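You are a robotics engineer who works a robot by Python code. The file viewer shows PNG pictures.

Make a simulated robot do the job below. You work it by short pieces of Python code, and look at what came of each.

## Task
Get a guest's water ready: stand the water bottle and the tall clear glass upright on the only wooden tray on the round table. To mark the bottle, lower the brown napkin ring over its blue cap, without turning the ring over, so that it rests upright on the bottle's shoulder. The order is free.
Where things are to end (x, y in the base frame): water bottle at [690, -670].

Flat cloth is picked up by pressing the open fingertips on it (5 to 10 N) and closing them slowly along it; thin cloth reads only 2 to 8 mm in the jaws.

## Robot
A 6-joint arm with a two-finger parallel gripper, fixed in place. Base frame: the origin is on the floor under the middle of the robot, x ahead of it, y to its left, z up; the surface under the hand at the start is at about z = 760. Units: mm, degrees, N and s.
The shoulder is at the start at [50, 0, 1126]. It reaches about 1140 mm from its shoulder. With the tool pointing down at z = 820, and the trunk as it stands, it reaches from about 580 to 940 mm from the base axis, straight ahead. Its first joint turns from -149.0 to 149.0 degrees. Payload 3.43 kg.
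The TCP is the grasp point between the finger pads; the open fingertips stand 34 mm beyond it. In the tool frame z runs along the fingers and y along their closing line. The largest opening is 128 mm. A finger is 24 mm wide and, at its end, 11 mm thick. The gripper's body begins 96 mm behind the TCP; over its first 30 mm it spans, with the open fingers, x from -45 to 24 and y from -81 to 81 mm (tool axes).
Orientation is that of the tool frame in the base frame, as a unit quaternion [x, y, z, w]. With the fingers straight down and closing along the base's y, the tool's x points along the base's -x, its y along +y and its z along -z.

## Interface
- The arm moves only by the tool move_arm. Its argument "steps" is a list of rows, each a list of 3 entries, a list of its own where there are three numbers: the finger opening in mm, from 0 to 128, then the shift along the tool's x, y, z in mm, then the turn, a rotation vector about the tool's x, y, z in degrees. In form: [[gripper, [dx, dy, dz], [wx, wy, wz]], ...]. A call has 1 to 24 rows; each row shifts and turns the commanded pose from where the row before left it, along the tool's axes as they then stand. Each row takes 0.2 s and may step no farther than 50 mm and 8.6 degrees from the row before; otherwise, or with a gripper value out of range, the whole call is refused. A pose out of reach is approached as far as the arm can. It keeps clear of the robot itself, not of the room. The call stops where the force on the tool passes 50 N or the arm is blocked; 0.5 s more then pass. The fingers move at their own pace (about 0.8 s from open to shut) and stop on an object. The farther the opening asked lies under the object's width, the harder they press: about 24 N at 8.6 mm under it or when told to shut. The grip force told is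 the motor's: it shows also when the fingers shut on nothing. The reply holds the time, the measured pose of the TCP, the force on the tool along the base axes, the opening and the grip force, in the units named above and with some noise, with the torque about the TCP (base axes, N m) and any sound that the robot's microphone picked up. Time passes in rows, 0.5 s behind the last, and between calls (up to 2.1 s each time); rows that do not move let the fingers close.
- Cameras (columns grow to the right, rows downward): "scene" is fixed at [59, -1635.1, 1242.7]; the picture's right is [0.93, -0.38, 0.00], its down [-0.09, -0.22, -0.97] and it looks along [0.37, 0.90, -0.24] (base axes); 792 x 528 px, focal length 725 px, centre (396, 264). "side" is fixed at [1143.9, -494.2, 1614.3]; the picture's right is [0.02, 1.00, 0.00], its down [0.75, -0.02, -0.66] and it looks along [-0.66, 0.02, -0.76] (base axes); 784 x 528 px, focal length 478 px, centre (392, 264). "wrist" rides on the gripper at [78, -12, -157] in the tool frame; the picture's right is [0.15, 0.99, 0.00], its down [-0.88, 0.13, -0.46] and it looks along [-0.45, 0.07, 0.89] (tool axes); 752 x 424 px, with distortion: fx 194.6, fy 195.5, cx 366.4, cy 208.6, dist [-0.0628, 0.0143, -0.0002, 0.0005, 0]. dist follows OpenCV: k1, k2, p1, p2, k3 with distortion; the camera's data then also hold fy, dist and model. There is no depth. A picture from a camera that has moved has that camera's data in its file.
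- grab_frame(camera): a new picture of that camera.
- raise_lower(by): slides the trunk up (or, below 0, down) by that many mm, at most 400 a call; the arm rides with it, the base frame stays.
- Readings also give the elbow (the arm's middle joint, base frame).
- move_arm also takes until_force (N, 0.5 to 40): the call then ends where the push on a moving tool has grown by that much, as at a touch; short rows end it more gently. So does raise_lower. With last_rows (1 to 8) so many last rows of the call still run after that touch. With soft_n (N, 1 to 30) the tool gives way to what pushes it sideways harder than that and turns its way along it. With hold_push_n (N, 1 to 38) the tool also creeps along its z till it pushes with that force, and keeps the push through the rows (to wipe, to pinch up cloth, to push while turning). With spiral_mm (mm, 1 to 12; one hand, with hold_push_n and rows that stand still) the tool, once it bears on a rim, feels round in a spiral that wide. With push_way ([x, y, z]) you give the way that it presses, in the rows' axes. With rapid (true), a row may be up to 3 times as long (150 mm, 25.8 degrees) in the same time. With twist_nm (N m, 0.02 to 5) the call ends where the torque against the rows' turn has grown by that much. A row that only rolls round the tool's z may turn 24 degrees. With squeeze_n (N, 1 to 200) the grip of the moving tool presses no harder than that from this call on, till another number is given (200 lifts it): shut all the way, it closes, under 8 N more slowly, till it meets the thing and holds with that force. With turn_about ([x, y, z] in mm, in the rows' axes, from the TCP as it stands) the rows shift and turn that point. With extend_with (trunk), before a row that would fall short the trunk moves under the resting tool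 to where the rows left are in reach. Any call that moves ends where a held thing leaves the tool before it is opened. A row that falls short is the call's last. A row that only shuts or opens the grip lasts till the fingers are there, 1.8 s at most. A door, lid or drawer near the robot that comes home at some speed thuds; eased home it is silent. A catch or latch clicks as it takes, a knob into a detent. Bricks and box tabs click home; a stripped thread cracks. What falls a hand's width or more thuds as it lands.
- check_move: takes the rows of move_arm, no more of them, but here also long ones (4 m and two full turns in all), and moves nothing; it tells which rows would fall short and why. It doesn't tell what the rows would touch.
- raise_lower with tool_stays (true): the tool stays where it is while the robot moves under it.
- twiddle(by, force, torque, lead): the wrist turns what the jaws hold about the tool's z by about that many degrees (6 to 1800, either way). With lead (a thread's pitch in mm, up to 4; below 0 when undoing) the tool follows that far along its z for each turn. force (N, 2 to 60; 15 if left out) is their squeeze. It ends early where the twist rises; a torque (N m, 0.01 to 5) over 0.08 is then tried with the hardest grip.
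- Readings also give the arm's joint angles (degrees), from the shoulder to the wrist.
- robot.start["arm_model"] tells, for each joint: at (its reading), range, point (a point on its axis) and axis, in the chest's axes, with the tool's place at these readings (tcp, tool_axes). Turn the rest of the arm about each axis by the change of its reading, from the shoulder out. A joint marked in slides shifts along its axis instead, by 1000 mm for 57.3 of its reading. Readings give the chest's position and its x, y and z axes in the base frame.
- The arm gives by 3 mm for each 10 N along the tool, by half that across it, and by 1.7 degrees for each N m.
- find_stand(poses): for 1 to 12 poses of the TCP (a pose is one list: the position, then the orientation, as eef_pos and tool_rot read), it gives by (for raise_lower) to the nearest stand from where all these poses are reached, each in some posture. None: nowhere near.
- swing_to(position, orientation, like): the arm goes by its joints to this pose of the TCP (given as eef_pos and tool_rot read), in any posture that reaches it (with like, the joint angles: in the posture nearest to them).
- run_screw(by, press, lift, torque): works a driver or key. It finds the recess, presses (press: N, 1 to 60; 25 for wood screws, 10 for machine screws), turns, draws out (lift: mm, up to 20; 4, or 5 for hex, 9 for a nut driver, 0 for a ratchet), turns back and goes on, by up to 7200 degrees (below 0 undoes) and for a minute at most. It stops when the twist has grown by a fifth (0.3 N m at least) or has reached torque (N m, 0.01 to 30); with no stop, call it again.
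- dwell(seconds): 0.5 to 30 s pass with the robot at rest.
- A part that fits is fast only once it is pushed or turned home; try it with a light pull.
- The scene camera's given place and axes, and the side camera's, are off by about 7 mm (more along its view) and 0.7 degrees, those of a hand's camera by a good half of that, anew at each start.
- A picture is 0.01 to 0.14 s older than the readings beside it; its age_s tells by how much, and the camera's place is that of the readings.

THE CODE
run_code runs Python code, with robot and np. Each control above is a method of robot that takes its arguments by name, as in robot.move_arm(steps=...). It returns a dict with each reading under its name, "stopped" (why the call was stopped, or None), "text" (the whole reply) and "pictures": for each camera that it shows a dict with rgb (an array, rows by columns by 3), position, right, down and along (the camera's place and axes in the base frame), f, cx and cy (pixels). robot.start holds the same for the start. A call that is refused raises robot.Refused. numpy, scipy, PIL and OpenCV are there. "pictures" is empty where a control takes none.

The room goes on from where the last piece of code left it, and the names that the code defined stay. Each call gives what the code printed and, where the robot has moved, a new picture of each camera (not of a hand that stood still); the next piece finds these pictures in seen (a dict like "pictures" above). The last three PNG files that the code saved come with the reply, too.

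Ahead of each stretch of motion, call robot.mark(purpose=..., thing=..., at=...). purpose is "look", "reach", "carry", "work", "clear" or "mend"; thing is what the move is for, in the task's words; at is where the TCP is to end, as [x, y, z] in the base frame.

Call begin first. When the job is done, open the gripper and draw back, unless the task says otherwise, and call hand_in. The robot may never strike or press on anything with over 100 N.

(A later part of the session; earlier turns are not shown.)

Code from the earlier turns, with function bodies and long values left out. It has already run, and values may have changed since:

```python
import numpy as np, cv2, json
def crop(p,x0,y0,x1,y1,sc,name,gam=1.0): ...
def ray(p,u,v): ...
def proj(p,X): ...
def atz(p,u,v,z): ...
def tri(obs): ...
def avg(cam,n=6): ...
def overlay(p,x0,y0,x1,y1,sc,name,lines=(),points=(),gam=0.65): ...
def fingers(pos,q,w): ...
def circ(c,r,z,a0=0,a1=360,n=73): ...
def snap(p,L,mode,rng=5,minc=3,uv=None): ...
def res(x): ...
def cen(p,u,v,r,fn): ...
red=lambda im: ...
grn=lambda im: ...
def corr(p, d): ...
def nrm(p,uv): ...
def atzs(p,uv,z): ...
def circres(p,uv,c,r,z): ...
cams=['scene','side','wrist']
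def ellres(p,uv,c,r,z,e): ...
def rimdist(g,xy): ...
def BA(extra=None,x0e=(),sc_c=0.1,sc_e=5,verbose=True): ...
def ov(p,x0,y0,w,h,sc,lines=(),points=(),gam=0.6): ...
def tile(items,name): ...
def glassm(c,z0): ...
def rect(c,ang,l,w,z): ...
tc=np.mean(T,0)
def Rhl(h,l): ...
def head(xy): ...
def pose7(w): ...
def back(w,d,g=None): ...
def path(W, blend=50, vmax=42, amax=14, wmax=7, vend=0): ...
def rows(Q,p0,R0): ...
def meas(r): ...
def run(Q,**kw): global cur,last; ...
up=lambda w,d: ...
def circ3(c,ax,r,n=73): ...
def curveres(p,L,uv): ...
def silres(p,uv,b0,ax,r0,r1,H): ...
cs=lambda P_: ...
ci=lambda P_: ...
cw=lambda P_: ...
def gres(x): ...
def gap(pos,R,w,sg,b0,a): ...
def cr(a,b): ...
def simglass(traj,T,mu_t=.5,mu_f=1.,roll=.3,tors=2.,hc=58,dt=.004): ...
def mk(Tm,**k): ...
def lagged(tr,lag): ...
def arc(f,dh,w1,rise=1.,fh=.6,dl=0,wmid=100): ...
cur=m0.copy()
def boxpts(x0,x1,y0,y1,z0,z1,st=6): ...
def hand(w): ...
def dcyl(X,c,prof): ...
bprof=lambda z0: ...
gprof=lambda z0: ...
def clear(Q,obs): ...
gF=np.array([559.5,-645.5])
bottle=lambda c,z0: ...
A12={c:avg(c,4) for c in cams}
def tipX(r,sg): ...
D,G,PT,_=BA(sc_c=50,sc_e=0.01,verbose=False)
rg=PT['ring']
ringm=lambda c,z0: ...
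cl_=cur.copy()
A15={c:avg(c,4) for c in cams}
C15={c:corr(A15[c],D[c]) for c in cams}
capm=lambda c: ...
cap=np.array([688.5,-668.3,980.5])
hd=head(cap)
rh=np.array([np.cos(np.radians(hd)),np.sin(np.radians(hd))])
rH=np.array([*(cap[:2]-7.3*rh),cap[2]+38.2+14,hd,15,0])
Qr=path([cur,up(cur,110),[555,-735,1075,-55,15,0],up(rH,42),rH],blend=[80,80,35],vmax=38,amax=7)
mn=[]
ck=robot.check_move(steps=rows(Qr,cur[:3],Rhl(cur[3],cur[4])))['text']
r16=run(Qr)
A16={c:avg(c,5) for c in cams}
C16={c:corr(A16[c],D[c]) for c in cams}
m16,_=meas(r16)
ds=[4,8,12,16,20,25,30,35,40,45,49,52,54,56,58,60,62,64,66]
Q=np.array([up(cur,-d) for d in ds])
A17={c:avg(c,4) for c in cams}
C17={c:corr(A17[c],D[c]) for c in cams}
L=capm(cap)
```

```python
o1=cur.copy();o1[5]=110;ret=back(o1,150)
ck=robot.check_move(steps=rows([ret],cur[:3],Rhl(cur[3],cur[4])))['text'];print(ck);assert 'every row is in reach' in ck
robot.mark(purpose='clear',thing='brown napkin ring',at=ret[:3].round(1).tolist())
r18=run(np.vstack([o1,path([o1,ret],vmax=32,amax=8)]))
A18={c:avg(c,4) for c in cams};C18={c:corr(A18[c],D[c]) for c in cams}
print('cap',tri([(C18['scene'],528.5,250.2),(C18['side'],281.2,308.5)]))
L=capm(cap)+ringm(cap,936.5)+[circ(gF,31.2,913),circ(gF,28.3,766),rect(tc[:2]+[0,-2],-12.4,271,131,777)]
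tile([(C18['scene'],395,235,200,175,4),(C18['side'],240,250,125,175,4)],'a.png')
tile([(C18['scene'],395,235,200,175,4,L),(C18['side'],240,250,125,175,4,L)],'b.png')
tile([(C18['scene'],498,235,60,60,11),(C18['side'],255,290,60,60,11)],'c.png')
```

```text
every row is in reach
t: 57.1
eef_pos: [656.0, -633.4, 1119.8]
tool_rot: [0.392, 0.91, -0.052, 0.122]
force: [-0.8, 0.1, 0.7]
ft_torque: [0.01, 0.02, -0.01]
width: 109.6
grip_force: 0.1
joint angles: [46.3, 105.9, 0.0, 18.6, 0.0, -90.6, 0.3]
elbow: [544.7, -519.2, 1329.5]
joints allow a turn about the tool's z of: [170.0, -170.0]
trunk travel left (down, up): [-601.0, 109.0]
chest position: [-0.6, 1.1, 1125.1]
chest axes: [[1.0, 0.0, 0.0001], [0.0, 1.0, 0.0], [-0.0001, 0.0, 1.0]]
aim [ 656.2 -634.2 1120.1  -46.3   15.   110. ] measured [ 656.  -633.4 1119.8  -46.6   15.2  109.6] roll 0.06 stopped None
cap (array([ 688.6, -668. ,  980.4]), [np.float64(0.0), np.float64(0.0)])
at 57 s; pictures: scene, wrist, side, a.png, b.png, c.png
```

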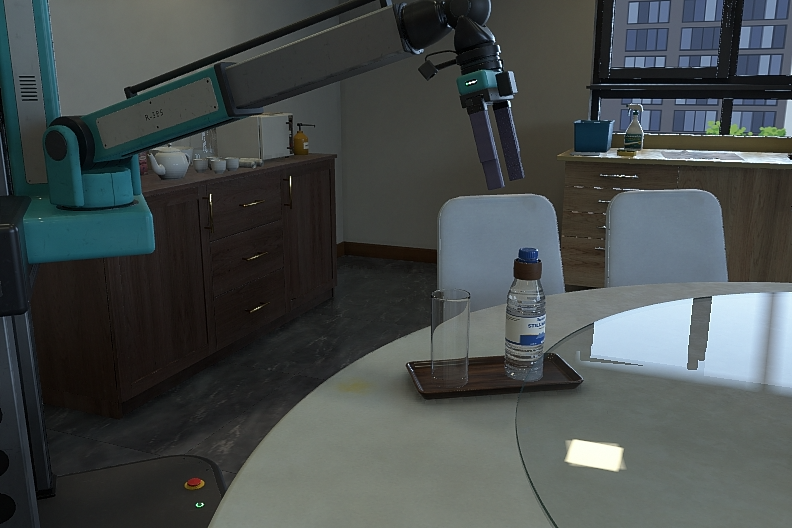

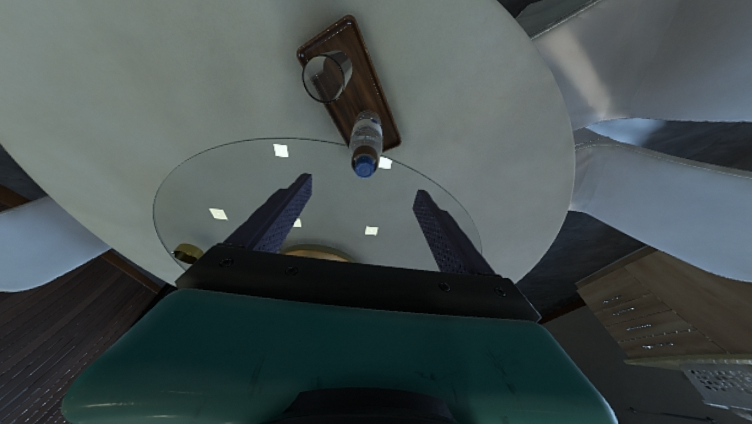

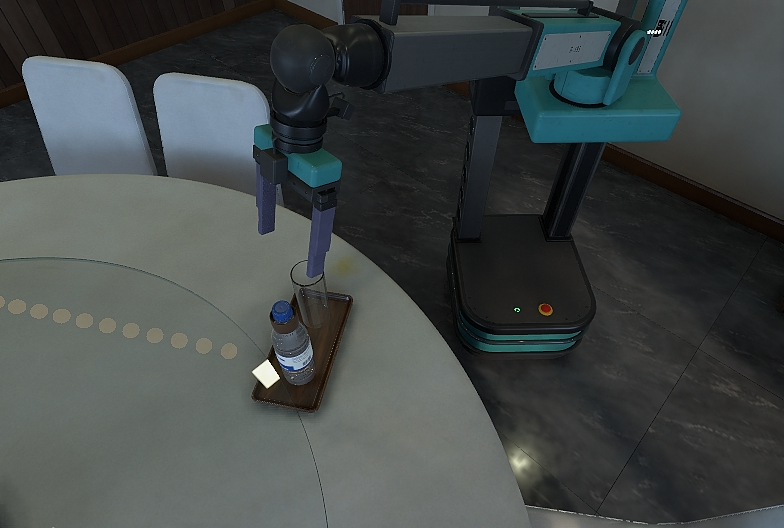

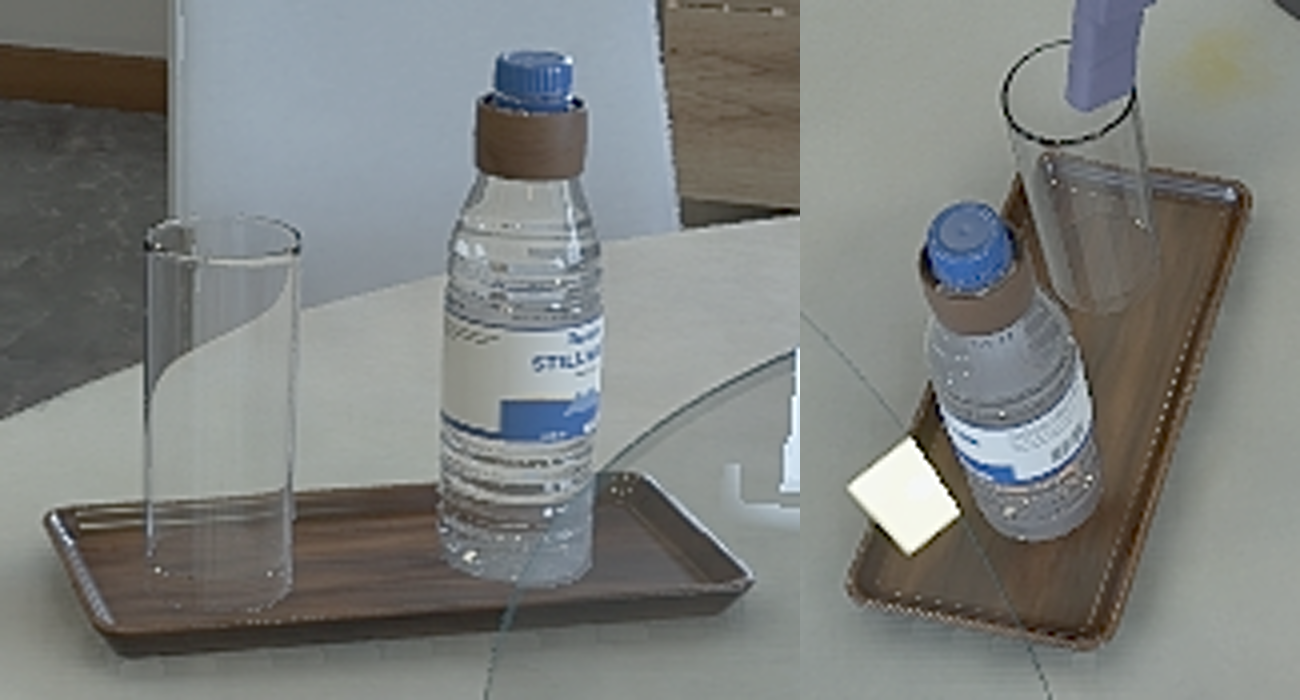

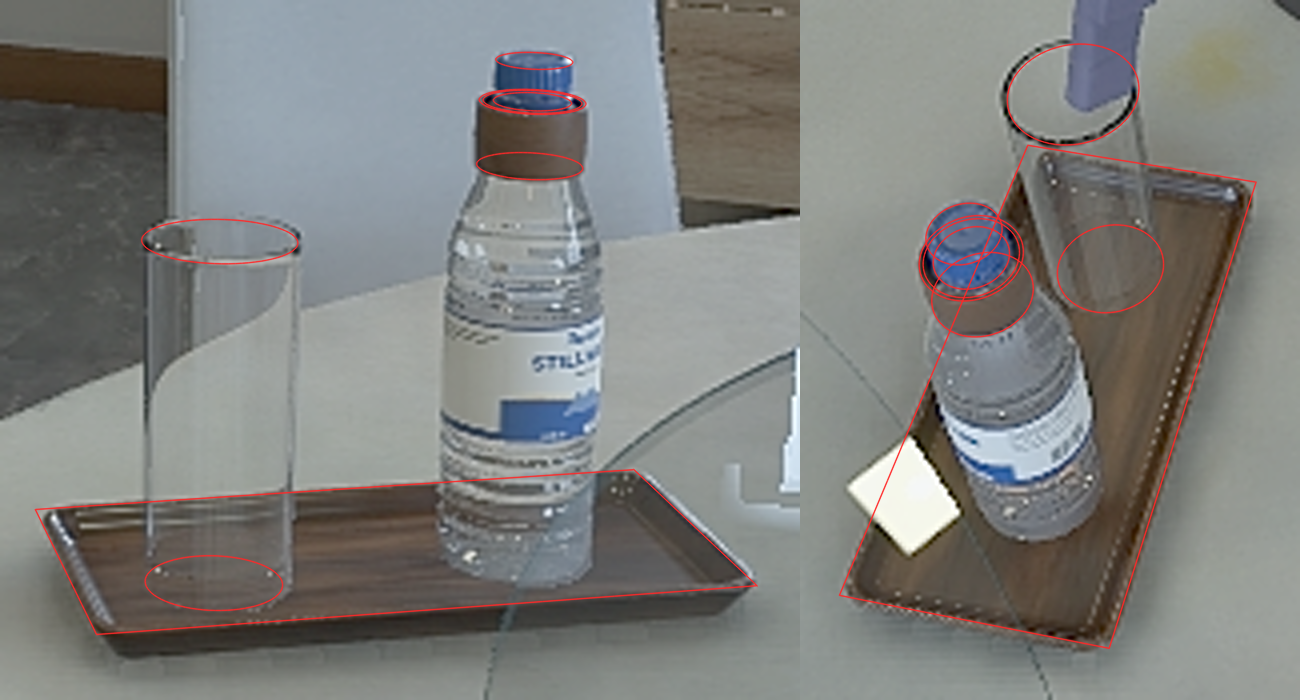

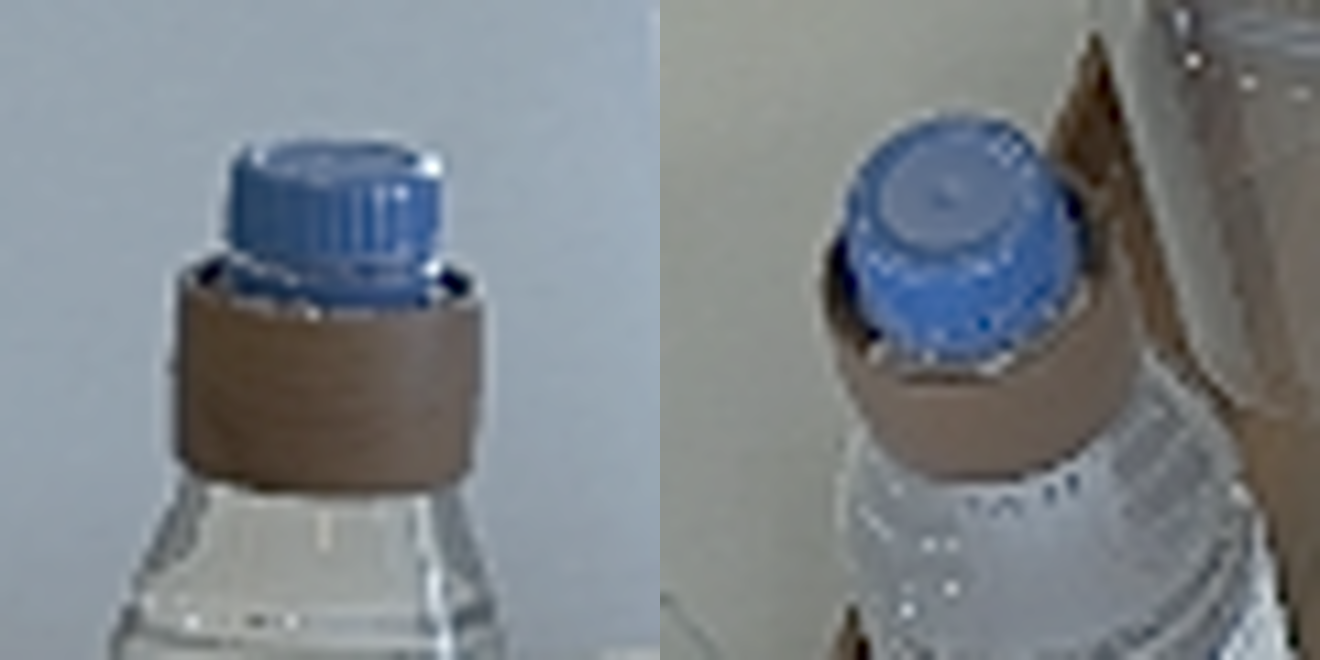

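Request:
hand_in()

```text
Handed in.
```

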